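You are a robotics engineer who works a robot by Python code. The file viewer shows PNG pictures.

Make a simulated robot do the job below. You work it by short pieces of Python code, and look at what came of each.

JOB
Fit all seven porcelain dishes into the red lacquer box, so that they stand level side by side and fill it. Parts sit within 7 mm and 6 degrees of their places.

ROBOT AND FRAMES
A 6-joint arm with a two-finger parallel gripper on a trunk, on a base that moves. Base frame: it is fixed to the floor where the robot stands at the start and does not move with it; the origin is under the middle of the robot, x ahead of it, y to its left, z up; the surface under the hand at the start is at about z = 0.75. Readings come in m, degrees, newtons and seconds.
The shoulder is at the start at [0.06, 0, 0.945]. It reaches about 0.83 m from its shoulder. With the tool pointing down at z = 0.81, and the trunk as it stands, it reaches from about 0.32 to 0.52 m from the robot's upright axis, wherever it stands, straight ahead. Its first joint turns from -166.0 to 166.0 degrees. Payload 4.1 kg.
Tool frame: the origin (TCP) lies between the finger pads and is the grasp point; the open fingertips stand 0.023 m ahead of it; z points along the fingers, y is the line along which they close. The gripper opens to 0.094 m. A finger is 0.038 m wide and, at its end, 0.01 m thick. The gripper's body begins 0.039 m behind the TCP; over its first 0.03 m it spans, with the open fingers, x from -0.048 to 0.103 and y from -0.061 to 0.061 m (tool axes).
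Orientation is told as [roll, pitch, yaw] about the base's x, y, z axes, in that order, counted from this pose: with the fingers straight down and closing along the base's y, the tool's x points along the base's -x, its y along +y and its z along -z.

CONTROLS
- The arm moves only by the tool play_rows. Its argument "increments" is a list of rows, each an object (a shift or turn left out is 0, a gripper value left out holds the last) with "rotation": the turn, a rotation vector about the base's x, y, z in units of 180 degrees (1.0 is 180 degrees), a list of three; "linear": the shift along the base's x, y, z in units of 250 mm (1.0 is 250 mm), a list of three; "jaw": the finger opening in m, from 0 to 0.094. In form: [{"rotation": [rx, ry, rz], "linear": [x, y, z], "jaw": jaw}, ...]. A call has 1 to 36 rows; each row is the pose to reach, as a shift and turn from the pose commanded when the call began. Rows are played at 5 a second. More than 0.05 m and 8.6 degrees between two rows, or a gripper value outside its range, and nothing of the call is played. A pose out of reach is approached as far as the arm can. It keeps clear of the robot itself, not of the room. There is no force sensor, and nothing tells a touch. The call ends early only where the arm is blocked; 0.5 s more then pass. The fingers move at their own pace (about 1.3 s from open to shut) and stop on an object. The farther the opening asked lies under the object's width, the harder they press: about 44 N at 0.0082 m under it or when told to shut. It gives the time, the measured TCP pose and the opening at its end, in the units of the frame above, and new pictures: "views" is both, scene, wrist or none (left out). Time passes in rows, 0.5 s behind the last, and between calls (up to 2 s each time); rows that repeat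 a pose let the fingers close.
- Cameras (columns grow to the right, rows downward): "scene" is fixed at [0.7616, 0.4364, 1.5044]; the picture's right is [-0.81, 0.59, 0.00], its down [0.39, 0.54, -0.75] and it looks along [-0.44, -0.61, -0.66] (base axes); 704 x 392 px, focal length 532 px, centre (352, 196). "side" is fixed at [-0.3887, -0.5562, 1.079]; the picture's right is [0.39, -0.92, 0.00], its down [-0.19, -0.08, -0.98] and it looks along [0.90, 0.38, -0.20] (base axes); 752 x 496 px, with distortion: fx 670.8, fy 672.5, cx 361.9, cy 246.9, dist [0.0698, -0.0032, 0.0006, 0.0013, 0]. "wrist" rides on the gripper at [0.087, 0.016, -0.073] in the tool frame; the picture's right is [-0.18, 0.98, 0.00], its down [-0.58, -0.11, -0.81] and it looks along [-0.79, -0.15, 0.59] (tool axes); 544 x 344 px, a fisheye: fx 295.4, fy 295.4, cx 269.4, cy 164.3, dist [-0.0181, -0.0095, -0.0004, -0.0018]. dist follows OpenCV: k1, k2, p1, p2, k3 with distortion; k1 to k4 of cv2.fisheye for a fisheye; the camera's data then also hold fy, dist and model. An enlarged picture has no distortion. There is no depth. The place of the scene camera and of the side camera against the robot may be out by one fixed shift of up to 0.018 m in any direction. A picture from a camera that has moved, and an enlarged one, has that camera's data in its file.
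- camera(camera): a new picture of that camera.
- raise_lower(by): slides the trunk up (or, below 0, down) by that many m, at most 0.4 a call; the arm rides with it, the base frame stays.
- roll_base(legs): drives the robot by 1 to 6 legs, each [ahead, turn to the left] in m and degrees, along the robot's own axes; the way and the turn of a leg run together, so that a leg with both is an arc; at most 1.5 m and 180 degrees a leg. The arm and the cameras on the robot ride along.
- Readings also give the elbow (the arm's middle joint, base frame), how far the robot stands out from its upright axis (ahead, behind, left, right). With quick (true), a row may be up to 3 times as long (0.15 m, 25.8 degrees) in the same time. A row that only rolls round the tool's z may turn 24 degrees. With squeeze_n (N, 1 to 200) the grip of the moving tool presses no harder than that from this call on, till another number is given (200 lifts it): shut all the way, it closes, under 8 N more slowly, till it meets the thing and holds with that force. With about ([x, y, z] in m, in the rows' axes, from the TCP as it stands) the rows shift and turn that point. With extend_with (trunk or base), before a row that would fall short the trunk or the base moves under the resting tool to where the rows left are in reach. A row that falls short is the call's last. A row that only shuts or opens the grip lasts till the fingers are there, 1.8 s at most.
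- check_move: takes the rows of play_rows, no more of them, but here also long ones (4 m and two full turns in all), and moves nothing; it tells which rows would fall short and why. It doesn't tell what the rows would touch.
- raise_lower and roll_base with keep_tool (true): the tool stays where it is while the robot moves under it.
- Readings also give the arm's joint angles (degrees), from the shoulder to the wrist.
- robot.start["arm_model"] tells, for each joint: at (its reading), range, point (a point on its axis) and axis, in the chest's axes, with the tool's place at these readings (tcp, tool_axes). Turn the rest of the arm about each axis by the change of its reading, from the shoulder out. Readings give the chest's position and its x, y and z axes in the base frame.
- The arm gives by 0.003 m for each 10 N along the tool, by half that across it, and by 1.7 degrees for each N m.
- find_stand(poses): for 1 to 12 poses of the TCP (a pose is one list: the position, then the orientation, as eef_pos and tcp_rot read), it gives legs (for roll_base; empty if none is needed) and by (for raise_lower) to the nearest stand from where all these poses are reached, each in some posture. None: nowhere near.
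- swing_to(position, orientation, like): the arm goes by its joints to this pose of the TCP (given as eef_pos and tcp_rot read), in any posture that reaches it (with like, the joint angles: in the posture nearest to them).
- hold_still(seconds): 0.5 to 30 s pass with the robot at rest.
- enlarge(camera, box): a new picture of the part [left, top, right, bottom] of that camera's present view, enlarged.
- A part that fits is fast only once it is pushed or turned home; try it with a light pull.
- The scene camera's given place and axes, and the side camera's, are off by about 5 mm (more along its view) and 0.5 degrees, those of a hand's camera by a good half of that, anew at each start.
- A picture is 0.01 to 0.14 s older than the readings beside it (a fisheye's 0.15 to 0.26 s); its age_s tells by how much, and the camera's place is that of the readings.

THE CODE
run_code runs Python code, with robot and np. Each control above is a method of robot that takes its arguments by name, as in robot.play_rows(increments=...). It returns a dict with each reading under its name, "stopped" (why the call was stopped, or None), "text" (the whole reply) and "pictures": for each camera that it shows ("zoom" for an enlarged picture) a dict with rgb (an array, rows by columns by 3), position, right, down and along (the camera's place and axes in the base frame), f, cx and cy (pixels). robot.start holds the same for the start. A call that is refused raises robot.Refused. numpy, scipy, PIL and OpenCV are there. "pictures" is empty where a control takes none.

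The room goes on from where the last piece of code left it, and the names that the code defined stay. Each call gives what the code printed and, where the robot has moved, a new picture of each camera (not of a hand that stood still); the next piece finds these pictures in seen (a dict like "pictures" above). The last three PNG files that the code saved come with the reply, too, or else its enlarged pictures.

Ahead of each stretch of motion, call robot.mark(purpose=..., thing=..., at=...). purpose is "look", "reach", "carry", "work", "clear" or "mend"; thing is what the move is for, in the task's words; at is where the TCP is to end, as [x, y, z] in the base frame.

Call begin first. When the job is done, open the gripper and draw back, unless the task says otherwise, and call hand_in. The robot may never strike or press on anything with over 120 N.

Request:
begin()

```text
The code runs in /workdir/runs/start0.
time: 0.0
eef_pos: [0.2973, -0.2935, 1.0219]
tcp_rot: [0.1, 0.1, 0.0]
finger_gap: 0.0938
joint angles: [51.1, 1.3, 0.0, 104.5, 0.0, 74.1, -51.1]
elbow: [0.0846, -0.0339, 1.2588]
trunk travel left (down, up): [-0.375, 0.215]
robot x, y, heading: [0.0018, -0.0001, -0.0]
stands out: [0.349, 0.255, 0.268, 0.355]
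chest position: [0.0001, 0.0006, 0.9445]
chest axes: [[1.0, 0.0, 0.0], [0.0, 1.0, 0.0], [0.0, 0.0, 1.0]]
at 0 s; pictures: scene, wrist, side
```

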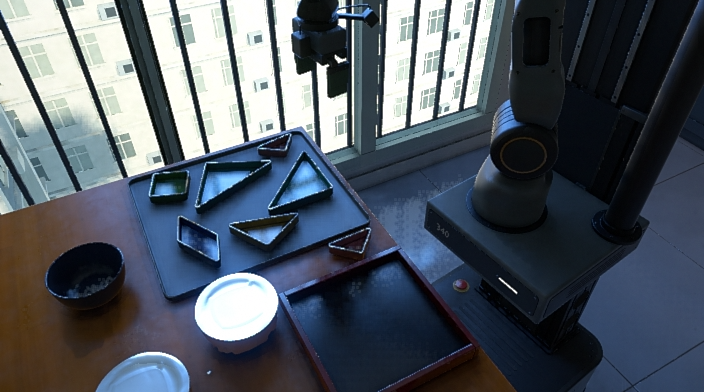

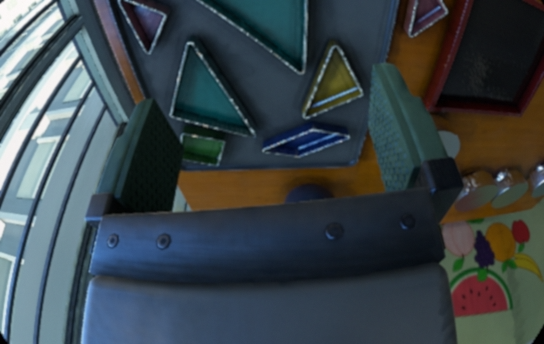

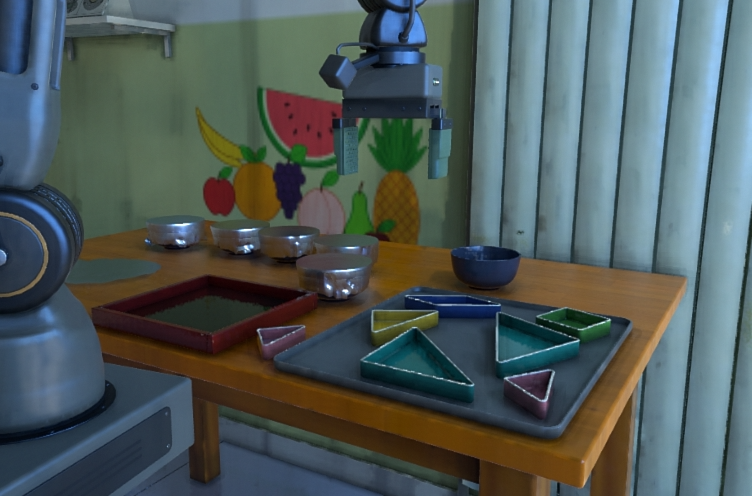

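```python
import pickle, os
from PIL import Image
print({k:(v if k!='pictures' else None) for k,v in robot.start.items()})
for c,p in robot.start['pictures'].items():
    print(c,{k:v for k,v in p.items() if k!='rgb'})
z1=robot.enlarge(camera='scene',box=[120,110,400,310])
z2=robot.enlarge(camera='scene',box=[260,222,500,392])
z3=robot.enlarge(camera='side',box=[240,260,660,450])
for z in (z1,z2,z3):
    p=z['pictures']['zoom']
    print({k:v for k,v in p.items() if k!='rgb'},p['rgb'].shape)
print(z1['text'])
```

```text
{'stopped': None, 'text': 'time: 0.0\neef_pos: [0.2973, -0.2935, 1.0219]\ntcp_rot: [0.1, 0.1, 0.0]\nfinger_gap: 0.0938\njoint angles: [51.1, 1.3, 0.0, 104.5, 0.0, 74.1, -51.1]\nelbow: [0.0846, -0.0339, 1.2588]\ntrunk travel left (down, up): [-0.375, 0.215]\nrobot x, y, heading: [0.0018, -0.0001, -0.0]\nstands out: [0.349, 0.255, 0.268, 0.355]\nchest position: [0.0001, 0.0006, 0.9445]\nchest axes: [[1.0, 0.0, 0.0], [0.0, 1.0, 0.0], [0.0, 0.0, 1.0]]', 'time': 0.0, 'eef_pos': [0.2973, -0.2935, 1.0219], 'tcp_rot': [0.1, 0.1, 0.0], 'finger_gap': 0.0938, 'joint angles': [51.1, 1.3, 0.0, 104.5, 0.0, 74.1, -51.1], 'elbow': [0.0846, -0.0339, 1.2588], 'trunk travel left (down, up)': [-0.375, 0.215], 'robot x, y, heading': [0.0018, -0.0001, -0.0], 'stands out': [0.349, 0.255, 0.268, 0.355], 'chest position': [0.0001, 0.0006, 0.9445], 'chest axes': [[1.0, 0.0, 0.0], [0.0, 1.0, 0.0], [0.0, 0.0, 1.0]], 'pictures': None, 'arm_model': {'at': [51.13, 1.35, 0.0, 104.55, -0.01, 74.11, -51.13], 'range': [[-164.0, 164.0], [-84.0, 118.0], [0.0, 0.0], [2.0, 147.0], [-164.0, 164.0], [-115.0, 115.0], [-172.0, 172.0]], 'point': [[0.06, 0.0, -0.1608], [0.06, 0.0, 0.0001], [0.0614, -0.0017, 0.0937], [0.0874, -0.0339, 0.3113], [0.1587, -0.1224, 0.3166], [0.2969, -0.2939, 0.2539], [0.2969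, -0.2939, 0.1839]], 'axis': [[0.0, 0.0, -1.0], [0.7786, 0.6276, 0.0], [0.0, 0.0, 0.0], [0.7786, 0.6276, 0.0], [0.6036, -0.7488, -0.2739], [0.7785, 0.6276, -0.0001], [-0.0001, -0.0001, -1.0]], 'slides': [False, False, False, False, False, False, False], 'tcp': [0.2969, -0.2939, 0.0769], 'tool_axes': [[-1.0, 0.0, 0.0001], [0.0, 1.0, -0.0001], [-0.0001, -0.0001, -1.0]]}}
scene {'position': array([0.7616, 0.4364, 1.5044]), 'right': array([-0.8101,  0.5863,  0.    ]), 'down': array([ 0.3894,  0.5381, -0.7475]), 'along': array([-0.4382, -0.6056, -0.6643]), 'f': 532.2, 'cx': 352.0, 'cy': 196.0, 'age_s': 0.027}
wrist {'position': array([ 0.2097, -0.2768,  1.0955]), 'right': array([ 0.1833,  0.983 , -0.0013]), 'down': array([ 0.5821, -0.1076,  0.8059]), 'along': array([ 0.7921, -0.1485, -0.592 ]), 'f': 295.4, 'cx': 269.4, 'cy': 164.3, 'fy': 295.4, 'dist': array([-0.0181, -0.0095, -0.0004, -0.0018]), 'model': 'fisheye', 'age_s': 0.233}
side {'position': array([-0.3887, -0.5562,  1.079 ]), 'right': array([ 0.3891, -0.9212,  0.    ]), 'down': array([-0.1881, -0.0795, -0.9789]), 'along': array([ 0.9018,  0.3809, -0.2042]), 'f': 670.8, 'cx': 361.9, 'cy': 246.9, 'fy': 672.5, 'dist': array([ 0.0698, -0.0032,  0.0006,  0.0013,  0.    ]), 'model': 'radial', 'age_s': 0.044}
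{'position': array([0.7616, 0.4364, 1.5044]), 'right': array([-0.8101,  0.5863,  0.    ]), 'down': array([ 0.3894,  0.5381, -0.7475]), 'along': array([-0.4382, -0.6056, -0.6643]), 'f': 1043.2, 'cx': 532.3, 'cy': 168.6, 'age_s': 0.027} (392, 704, 3)
{'position': array([0.7616, 0.4364, 1.5044]), 'right': array([-0.8101,  0.5863,  0.    ]), 'down': array([ 0.3894,  0.5381, -0.7475]), 'along': array([-0.4382, -0.6056, -0.6643]), 'f': 1227.3, 'cx': 287.4, 'cy': -60.0, 'age_s': 0.027} (392, 704, 3)
{'position': array([-0.3887, -0.5562,  1.079 ]), 'right': array([ 0.3891, -0.9212,  0.    ]), 'down': array([-0.1881, -0.0795, -0.9789]), 'along': array([ 0.9018,  0.3809, -0.2042]), 'f': 1214.4, 'cx': 220.2, 'cy': 55.0, 'age_s': 0.044} (497, 752, 3)
1.96 times; it has an f, cx and cy of its own
at 0 s; pictures: 002_zoom.png, 003_zoom.png, 004_zoom.png
```

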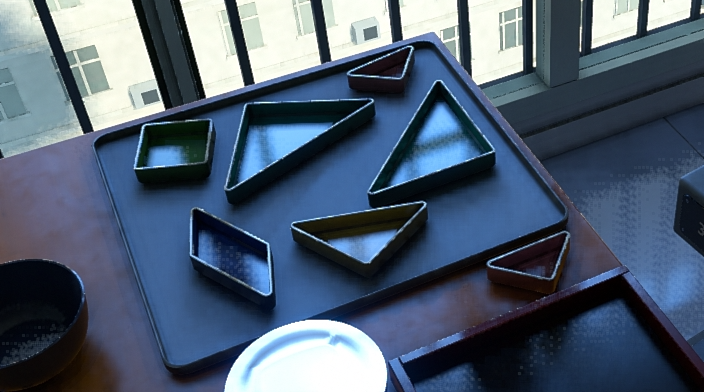

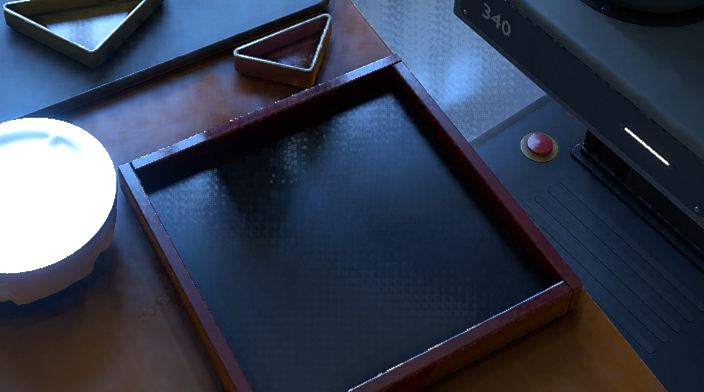

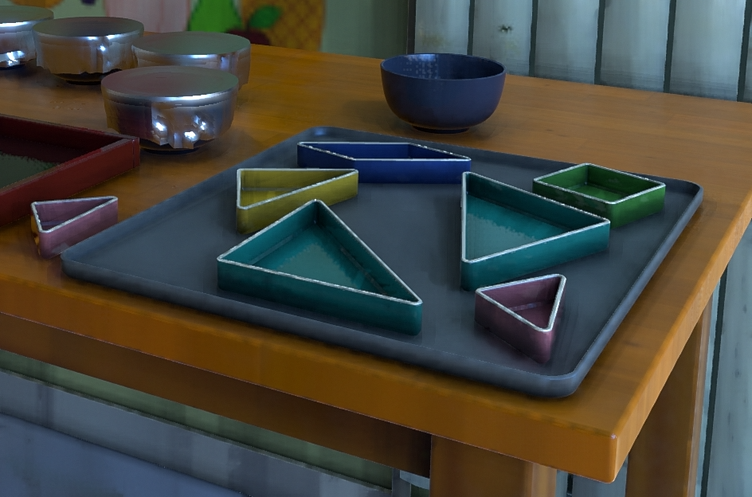

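```python
import cv2
Z={}
def zoom(name,cam,box):
    r=robot.enlarge(camera=cam,box=box)
    Z[name]=r['pictures']['zoom']
    return Z[name]
def save(p,name,gamma=1.0,scale=1):
    a=p['rgb'] if isinstance(p,dict) else p
    a=(255*(a/255.)**gamma).astype(np.uint8)
    if scale!=1: a=cv2.resize(a,None,fx=scale,fy=scale,interpolation=cv2.INTER_CUBIC)
    Image.fromarray(a).save(name)
zoom('side_box','side',[80,250,330,380])
zoom('w1','wrist',[100,0,400,180])
zoom('w2','wrist',[360,0,544,130])
save(Z['side_box'],'a.png',0.7,2);save(Z['w1'],'b.png',0.7,2);save(Z['w2'],'c.png',0.7,2)
for k in Z: print(k,{a:b for a,b in Z[k].items() if a!='rgb'},Z[k]['rgb'].shape)
```

```text
side_box {'position': array([-0.3887, -0.5562,  1.079 ]), 'right': array([ 0.3891, -0.9212,  0.    ]), 'down': array([-0.1881, -0.0795, -0.9789]), 'along': array([ 0.9018,  0.3809, -0.2042]), 'f': 2040.9, 'cx': 848.7, 'cy': 42.5, 'age_s': 0.044} (497, 752, 3)
w1 {'position': array([ 0.2097, -0.2768,  1.0955]), 'right': array([ 0.1833,  0.983 , -0.0013]), 'down': array([ 0.5821, -0.1076,  0.8059]), 'along': array([ 0.7921, -0.1485, -0.592 ]), 'f': 417.5, 'cx': 316.2, 'cy': 412.6, 'age_s': 0.233} (544, 544, 3)
w2 {'position': array([ 0.2097, -0.2768,  1.0955]), 'right': array([ 0.1833,  0.983 , -0.0013]), 'down': array([ 0.5821, -0.1076,  0.8059]), 'along': array([ 0.7921, -0.1485, -0.592 ]), 'f': 268.8, 'cx': -32.7, 'cy': 576.2, 'age_s': 0.233} (544, 544, 3)
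at 0 s; pictures: a.png, b.png, c.png
```

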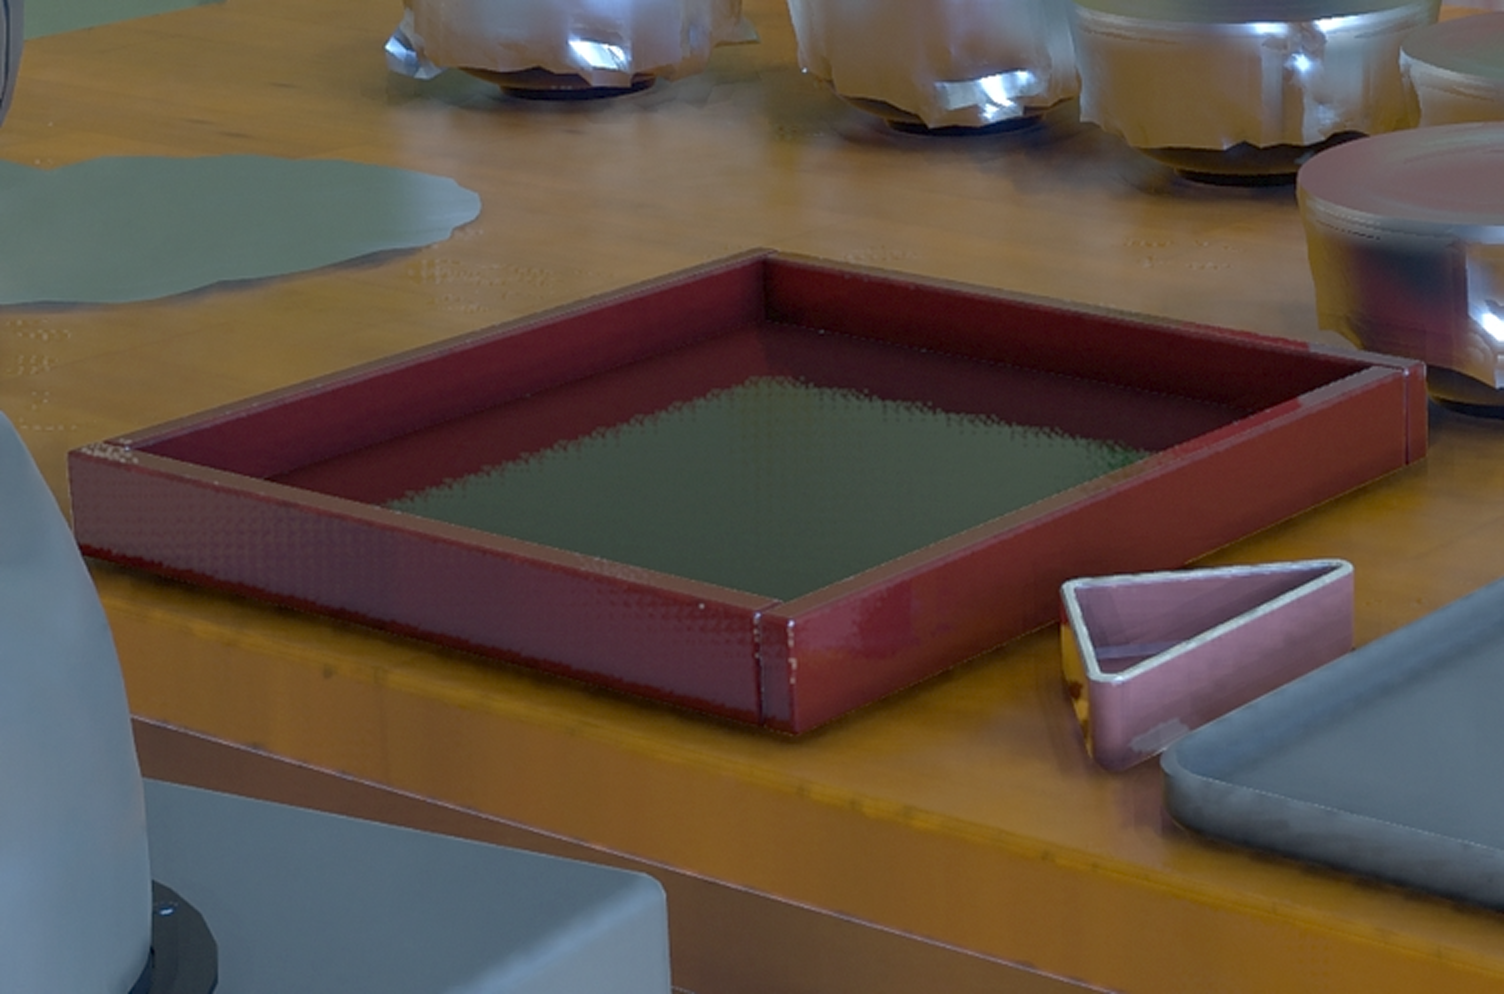

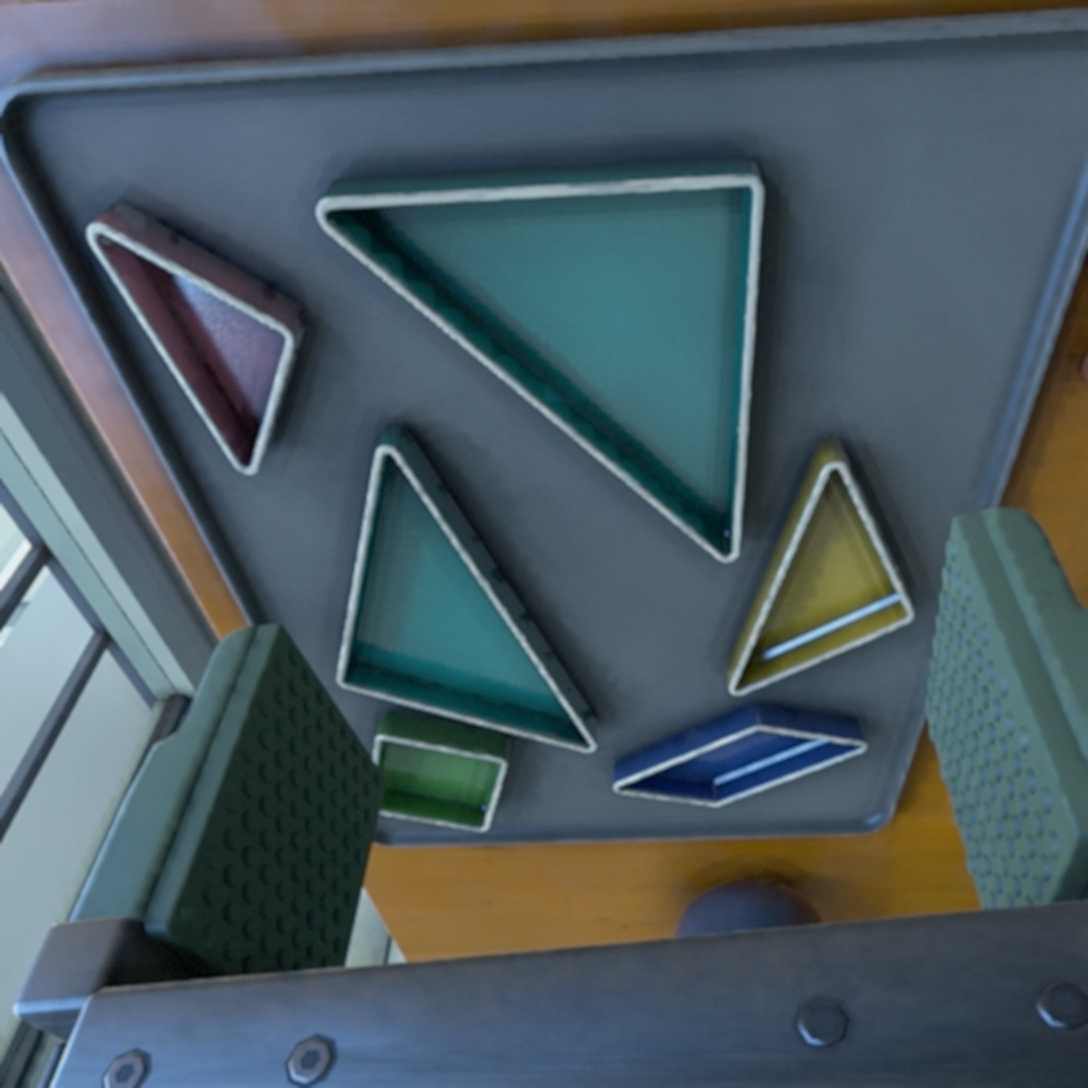

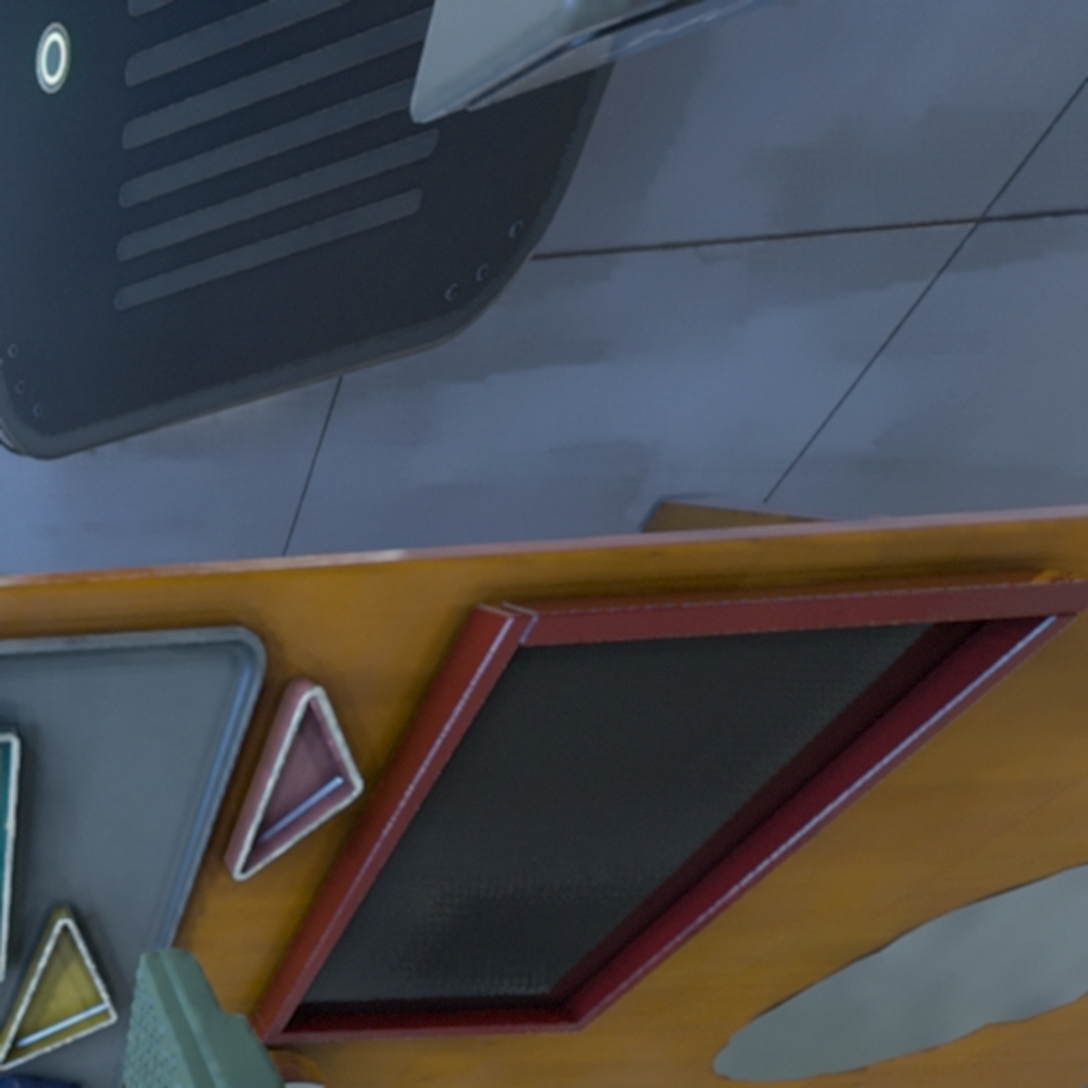

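```python
def axes(p): return np.array([p['right'],p['down'],p['along']],float)
def ortho_axes(p):
    A=axes(p); U,_,Vt=np.linalg.svd(A); return U@Vt
def proj(p,X):
    X=np.asarray(X,float); d=(X-p['position'])@ortho_axes(p).T
    x=d[...,0]/d[...,2]; y=d[...,1]/d[...,2]
    m=p.get('model'); fy=p.get('fy',p['f'])
    if m=='fisheye':
        rr=np.hypot(d[...,0],d[...,1]); th=np.arctan2(rr,d[...,2]); k=p['dist']
        td=th*(1+k[0]*th**2+k[1]*th**4+k[2]*th**6+k[3]*th**8)
        x=d[...,0]/rr*td; y=d[...,1]/rr*td
    elif m=='radial':
        k1,k2,p1,p2,k3=p['dist']; r2=x*x+y*y; s=1+k1*r2+k2*r2**2+k3*r2**3
        x,y=x*s+2*p1*x*y+p2*(r2+2*x*x), y*s+p1*(r2+2*y*y)+2*p2*x*y
    return np.stack([p['f']*x+p['cx'],fy*y+p['cy']],-1)
def ray(p,uv):
    uv=np.asarray(uv,float)
    assert p.get('model') is None
    d=np.stack([(uv[...,0]-p['cx'])/p['f'],(uv[...,1]-p['cy'])/p['f'],np.ones(uv.shape[:-1])],-1)@ortho_axes(p)
    return d/np.linalg.norm(d,axis=-1,keepdims=True)
def hit(p,uv,z):
    d=ray(p,uv); t=(z-p['position'][2])/d[...,2]
    return p['position']+d*t[...,None]
def tri(obs):
    A=np.zeros((3,3));b=np.zeros(3)
    for p,uv in obs:
        d=ray(p,uv); M=np.eye(3)-np.outer(d,d); A+=M; b+=M@p['position']
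    X=np.linalg.solve(A,b)
    return X,[round(1000*np.linalg.norm(np.cross(X-p['position'],ray(p,uv))),1) for p,uv in obs]
Z['sc1']=z1['pictures']['zoom'];Z['sc2']=z2['pictures']['zoom'];Z['sd1']=z3['pictures']['zoom']
pts={'L1_right':((494,152),(219,258),(760/2,181/2)),
'L1_a':((440,81),(421,302),(322/2,210/2)),
'L1_b':((369,194),(316,201),(731/2,558/2)),
'L2_right':((245,102),(607,221),(341/2,682/2)),
'L2_a':((374,100),(464,261),(385/2,448/2)),
'L2_b':((226,190),(466,173),(593/2,748/2)),
'M_right':((366,265),(239,170),(911/2,616/2)),
'S1_a':((413,47),(548,330),(92/2,232/2)),}
for k,(a,b,c) in pts.items():
    print(k)
    for o in ([(Z['sc1'],a),(Z['sd1'],b)],[(Z['sc1'],a),(Z['w1'],c)],[(Z['sd1'],b),(Z['w1'],c)]):
        X,e=tri(o); print('  ',X.round(4),e)
```

```text
L1_right
   [ 0.3049 -0.2629  0.7861] [np.float64(0.5), np.float64(0.5)]
   [ 0.3055 -0.2574  0.7898] [np.float64(3.0), np.float64(3.0)]
   [ 0.3062 -0.2582  0.7844] [np.float64(3.4), np.float64(3.4)]
L1_a
   [ 0.285  -0.4021  0.7863] [np.float64(0.2), np.float64(0.2)]
   [ 0.2878 -0.391   0.7924] [np.float64(3.7), np.float64(3.7)]
   [ 0.29   -0.3965  0.7814] [np.float64(4.6), np.float64(4.6)]
L1_b
   [ 0.4433 -0.2838  0.7852] [np.float64(0.8), np.float64(0.8)]
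   [ 0.4421 -0.279   0.786 ] [np.float64(4.3), np.float64(4.3)]
   [ 0.4425 -0.2795  0.7833] [np.float64(3.9), np.float64(3.9)]
L2_right
   [ 0.4823 -0.4914  0.787 ] [np.float64(3.0), np.float64(3.0)]
   [ 0.482  -0.4846  0.7871] [np.float64(7.3), np.float64(7.3)]
   [ 0.485  -0.4862  0.7802] [np.float64(4.4), np.float64(4.4)]
L2_a
   [ 0.3637 -0.4128  0.7866] [np.float64(1.9), np.float64(1.9)]
   [ 0.3648 -0.4057  0.79  ] [np.float64(4.3), np.float64(4.3)]
   [ 0.3673 -0.4081  0.7819] [np.float64(3.0), np.float64(3.0)]
L2_b
   [ 0.5579 -0.3733  0.7854] [np.float64(1.1), np.float64(1.1)]
   [ 0.5565 -0.3679  0.7845] [np.float64(5.7), np.float64(5.7)]
   [ 0.5584 -0.3685  0.7812] [np.float64(4.8), np.float64(4.8)]
M_right
   [ 0.4936 -0.2004  0.7848] [np.float64(0.2), np.float64(0.2)]
   [ 0.4913 -0.198   0.7835] [np.float64(3.9), np.float64(3.9)]
   [ 0.4871 -0.1992  0.7859] [np.float64(3.3), np.float64(3.3)]
S1_a
   [ 0.2751 -0.4779  0.7862] [np.float64(0.5), np.float64(0.5)]
   [ 0.2795 -0.4643  0.7935] [np.float64(3.7), np.float64(3.7)]
   [ 0.282  -0.4734  0.7799] [np.float64(4.1), np.float64(4.1)]
at 0 s; pictures: none, as the robot has not moved
```

```python
def ortho(p,z,x0,x1,y0,y1,res=0.0005,gamma=0.7,grid=0.05,pr=None):
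    # image: up = +x, left = +y
    xs=np.arange(x1,x0,-res); ys=np.arange(y1,y0,-res)
    X,Y=np.meshgrid(xs,ys,indexing='ij')
    uv=(pr or proj)(p,np.stack([X,Y,np.full_like(X,z)],-1)).astype(np.float32)
    im=cv2.remap(p['rgb'],uv[...,0]-0.5,uv[...,1]-0.5,cv2.INTER_CUBIC)
    im=(255*(im/255.)**gamma).astype(np.uint8)
    if grid:
        for gx in np.arange(np.ceil(x0/grid)*grid,x1,grid):
            r=int(round((x1-gx)/res)); cv2.line(im,(0,r),(12,r),(255,255,0),1); cv2.putText(im,'%.2f'%gx,(14,r+4),0,0.4,(255,255,0),1)
        for gy in np.arange(np.ceil(y0/grid)*grid,y1,grid):
            c=int(round((y1-gy)/res)); cv2.line(im,(c,0),(c,12),(255,255,0),1); cv2.putText(im,'%.2f'%gy,(c-18,24),0,0.4,(255,255,0),1)
    return im
S0=robot.start['pictures']
Image.fromarray(ortho(S0['scene'],0.785,0.2,0.72,-0.6,0.25,res=0.0006)).save('a.png')
Image.fromarray(ortho(Z['w1'],0.785,0.2,0.72,-0.6,-0.05,res=0.0006)).save('b.png')
Image.fromarray(ortho(Z['w2'],0.785,0.2,0.72,-0.3,0.25,res=0.0006)).save('c.png')
```

```text
at 0 s; pictures: a.png, b.png, c.png
```

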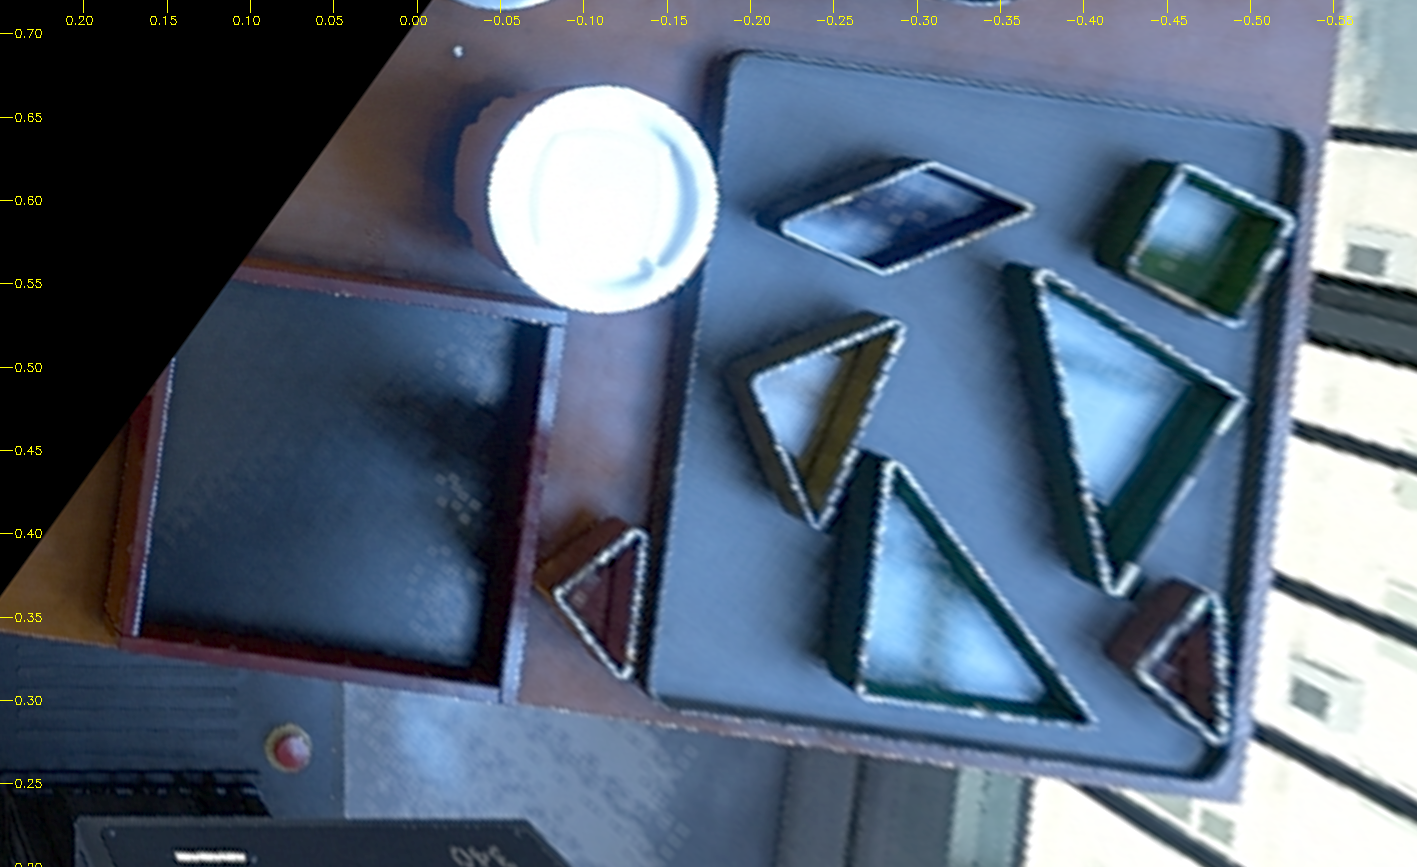

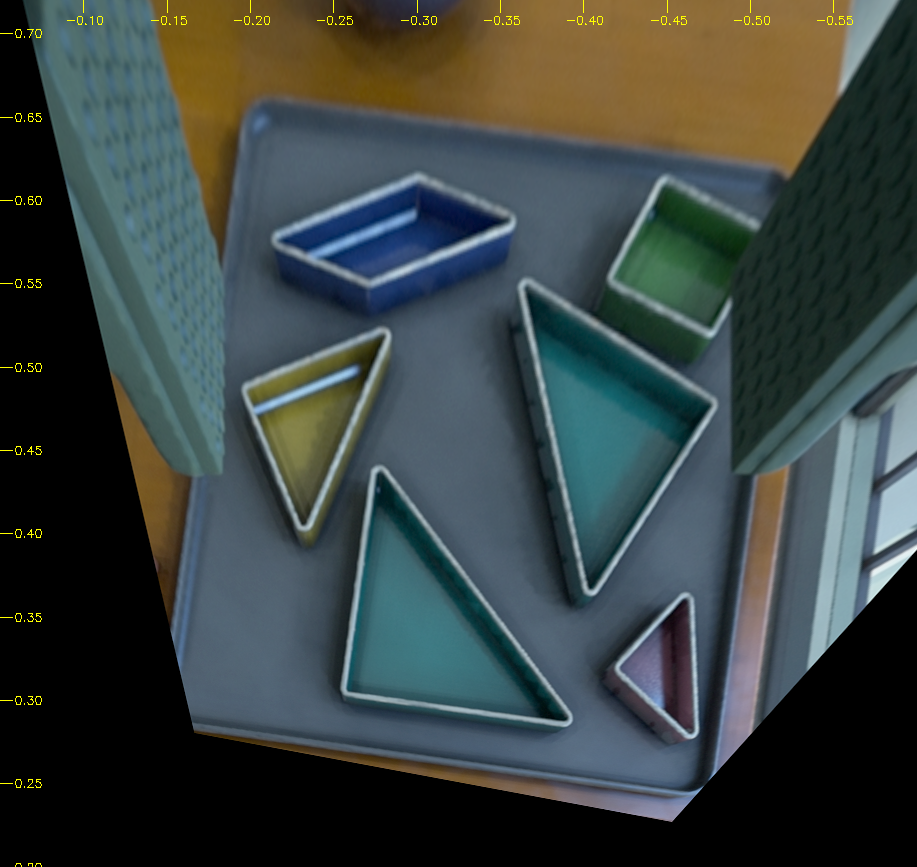

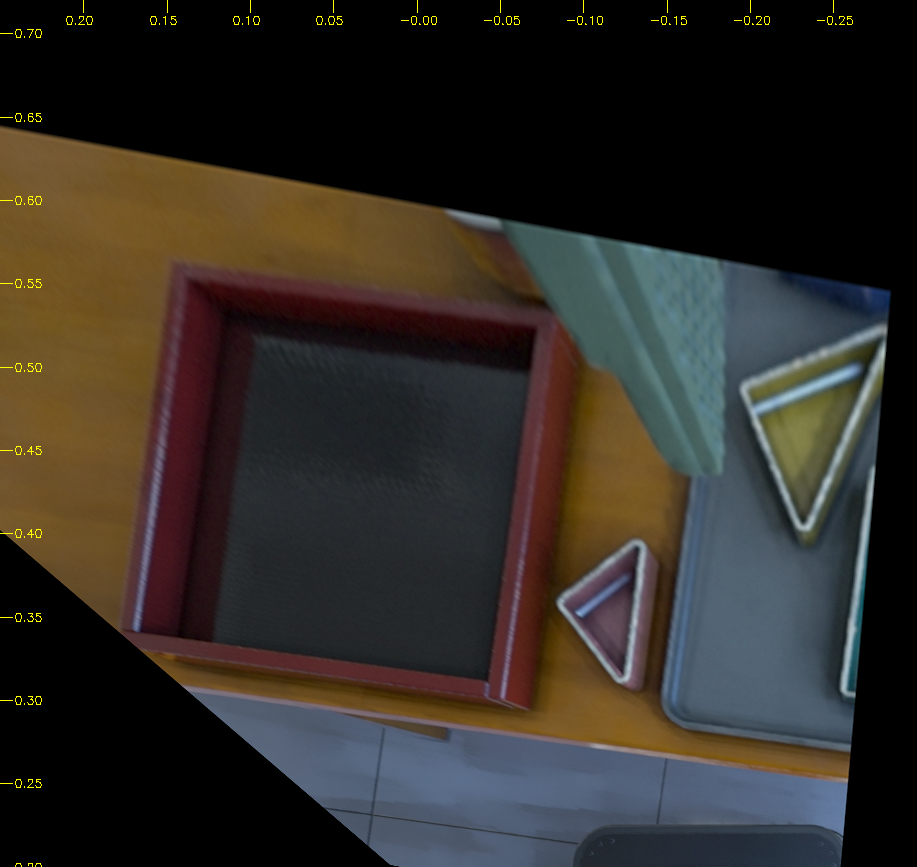

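```python
zoom('side_hand','side',[310,40,480,190])
zoom('scene_hand','scene',[270,0,390,105])
zoom('side_chest','side',[0,280,330,496])
save(Z['side_hand'],'a.png',0.6,2);save(Z['scene_hand'],'b.png',0.5,2);save(Z['side_chest'],'c.png',0.6,1)
for P in ([0.565,-0.465,0.80],[0.57,-0.29,0.80],[0.5,-0.42,0.80],[0.5,0.1,0.80],[0.35,0.0,0.80],[0.35,-0.12,0.86]):
    d=(np.array(P)-np.array(robot.start['eef_pos']))/0.25
    r=robot.check_move(increments=[{'linear':d.tolist()}])
    print(P,r['text'])
print(robot.find_stand(poses=[[0.565,-0.465,0.80,0,0,0],[0.5,0.1,0.80,0,0,0],[0.35,0,0.80,0,0,0]])['text'])
```

```text
[0.565, -0.465, 0.8] would fall short: row 1 (row 1: the arm is stretched; short by 0.044 m and 0.0 degrees; no clear posture reaches the last pose from here; it does with the base 0.2 m ahead and 0.0 to the left; it does with the tool turned by [-21.0, -21.0, 0.0] degrees about the base axes; with extend_with the robot looks for a place from which the rows are in reach)
[0.57, -0.29, 0.8] every row is in reach
[0.5, -0.42, 0.8] every row is in reach
[0.5, 0.1, 0.8] every row is in reach
[0.35, 0.0, 0.8] every row is in reach
[0.35, -0.12, 0.86] every row is in reach
legs: [[0.0, -45.0], [0.2121, 0.0], [0.0, 45.0]]
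by: -0.2
at 0 s; pictures: scene, wrist, side, a.png, b.png, c.png
```

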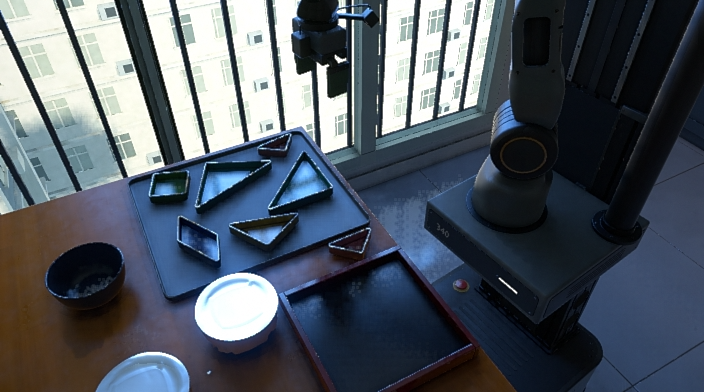

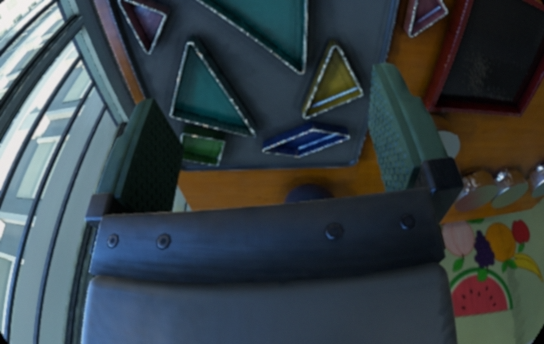

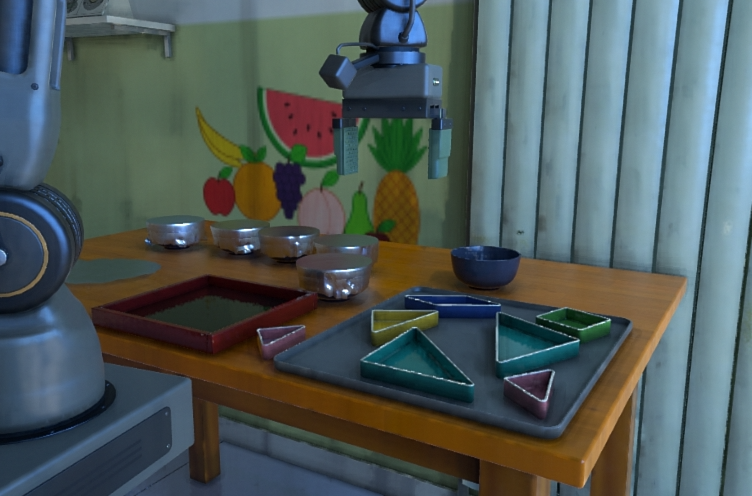

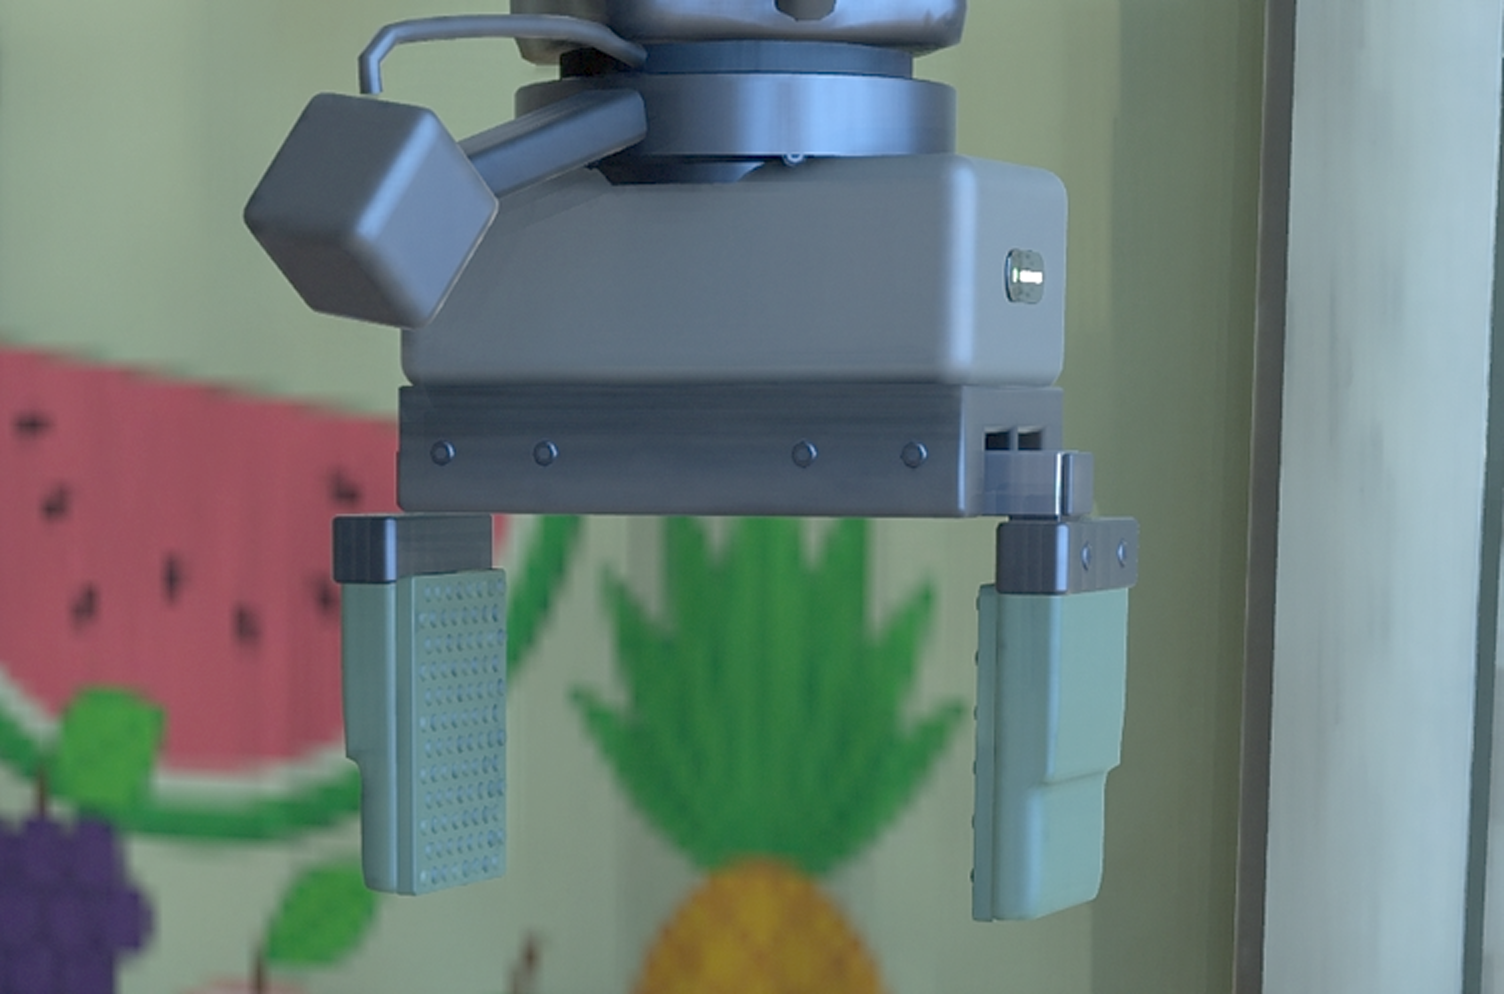

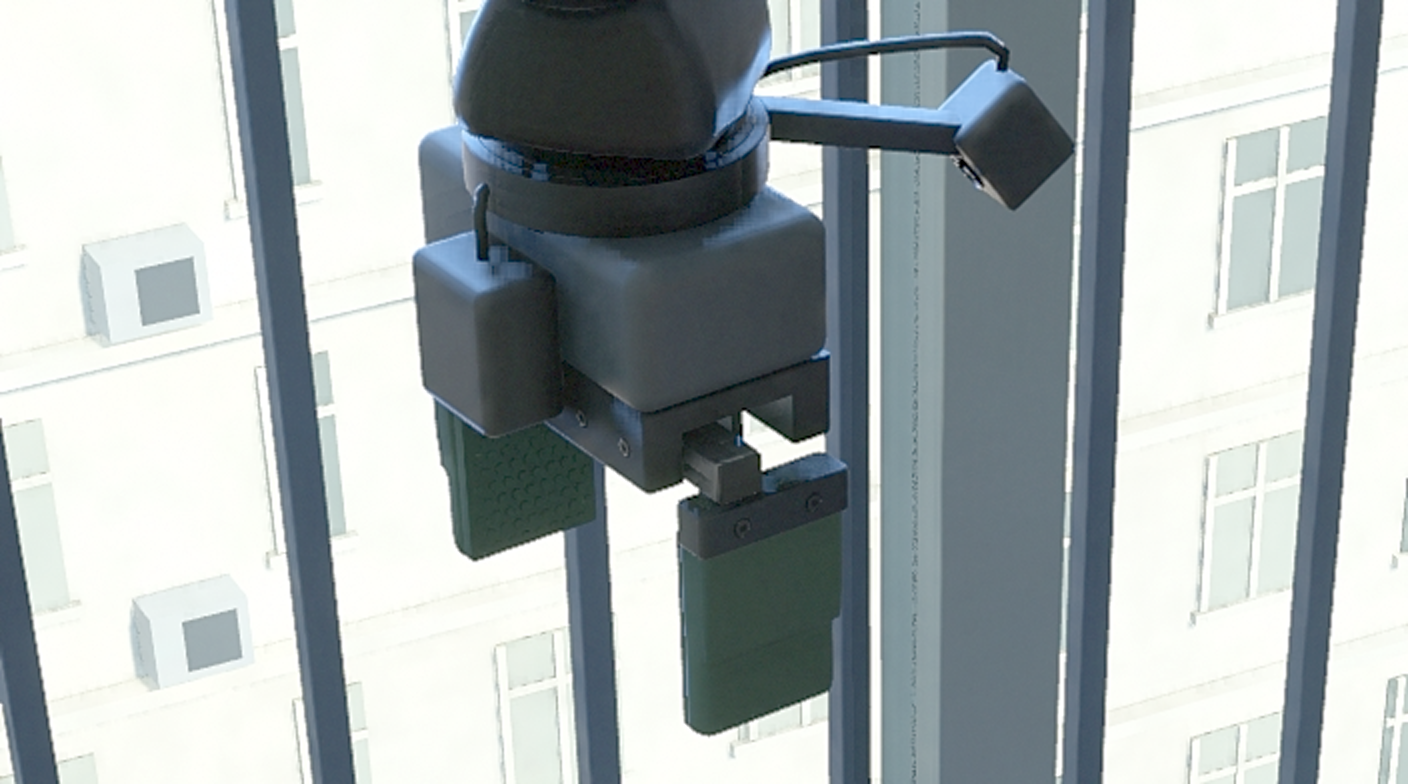

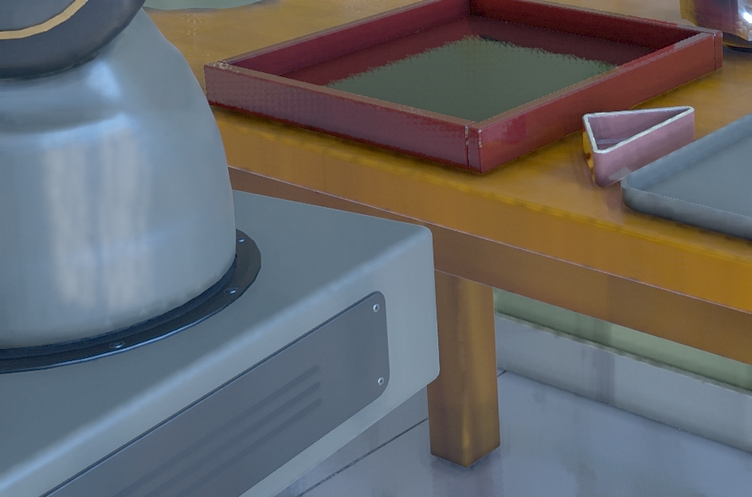

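```python
def px2xy(c,r,x1=0.72,y1=-0.05,res=0.0006): return (x1-r*res,y1-c*res)
init={'L1':[px2xy(343,694),px2xy(579,723),px2xy(375,459)],
'L2':[px2xy(717,404),px2xy(521,277),px2xy(587,603)],
'M':[px2xy(243,386),px2xy(305,537),px2xy(392,326)],
'S1':[px2xy(614,670),px2xy(695,745),px2xy(690,589)],
'S2':[px2xy(557,603,y1=0.25),px2xy(626,690,y1=0.25),px2xy(643,535,y1=0.25)],
'Q':[px2xy(609,281),px2xy(713,337),px2xy(768,232),px2xy(665,176)],
'P':[px2xy(269,239),px2xy(368,287),px2xy(519,220),px2xy(420,174)]}
init={k:np.array(v) for k,v in init.items()}
zr={k:0.785 for k in init}; zr['S2']=0.782
def zoom_pts(cam,X,margin=8,cur=None):
    p=(cur or S0)[cam]; uv=proj(p,X); H,W=p['rgb'].shape[:2]
    l,t=uv.min(0)-margin; r,b=uv.max(0)+margin
    box=[int(max(0,l)),int(max(0,t)),int(min(W,r)),int(min(H,b))]
    return robot.enlarge(camera=cam,box=box)['pictures']['zoom']
V0={}
for k,P in init.items():
    X=np.vstack([np.c_[P,np.full(len(P),0.785)],np.c_[P,np.full(len(P),0.755)]])
    for cam in ('scene','side','wrist'):
        try: V0[k,cam]=zoom_pts(cam,X)
        except Exception as e: print(k,cam,e)
def sheet(ims,ncol,w=480,gamma=0.7):
    out=[]
    for a in ims:
        a=a['rgb'] if isinstance(a,dict) else a
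        s=w/max(a.shape[:2]); a=cv2.resize(a,None,fx=s,fy=s,interpolation=cv2.INTER_AREA)
        out.append((255*(a/255.)**gamma).astype(np.uint8))
    h=max(a.shape[0] for a in out); nrow=-(-len(out)//ncol)
    S=np.zeros((nrow*h,ncol*w,3),np.uint8)
    for i,a in enumerate(out): S[i//ncol*h:i//ncol*h+a.shape[0],i%ncol*w:i%ncol*w+a.shape[1]]=a
    return S
for n,cam in zip('abc',('scene','side','wrist')):
    Image.fromarray(sheet([V0[k,cam] for k in init if (k,cam) in V0],3,w=520)).save(n+'.png')
```

```text
at 0 s; pictures: a.png, b.png, c.png
```

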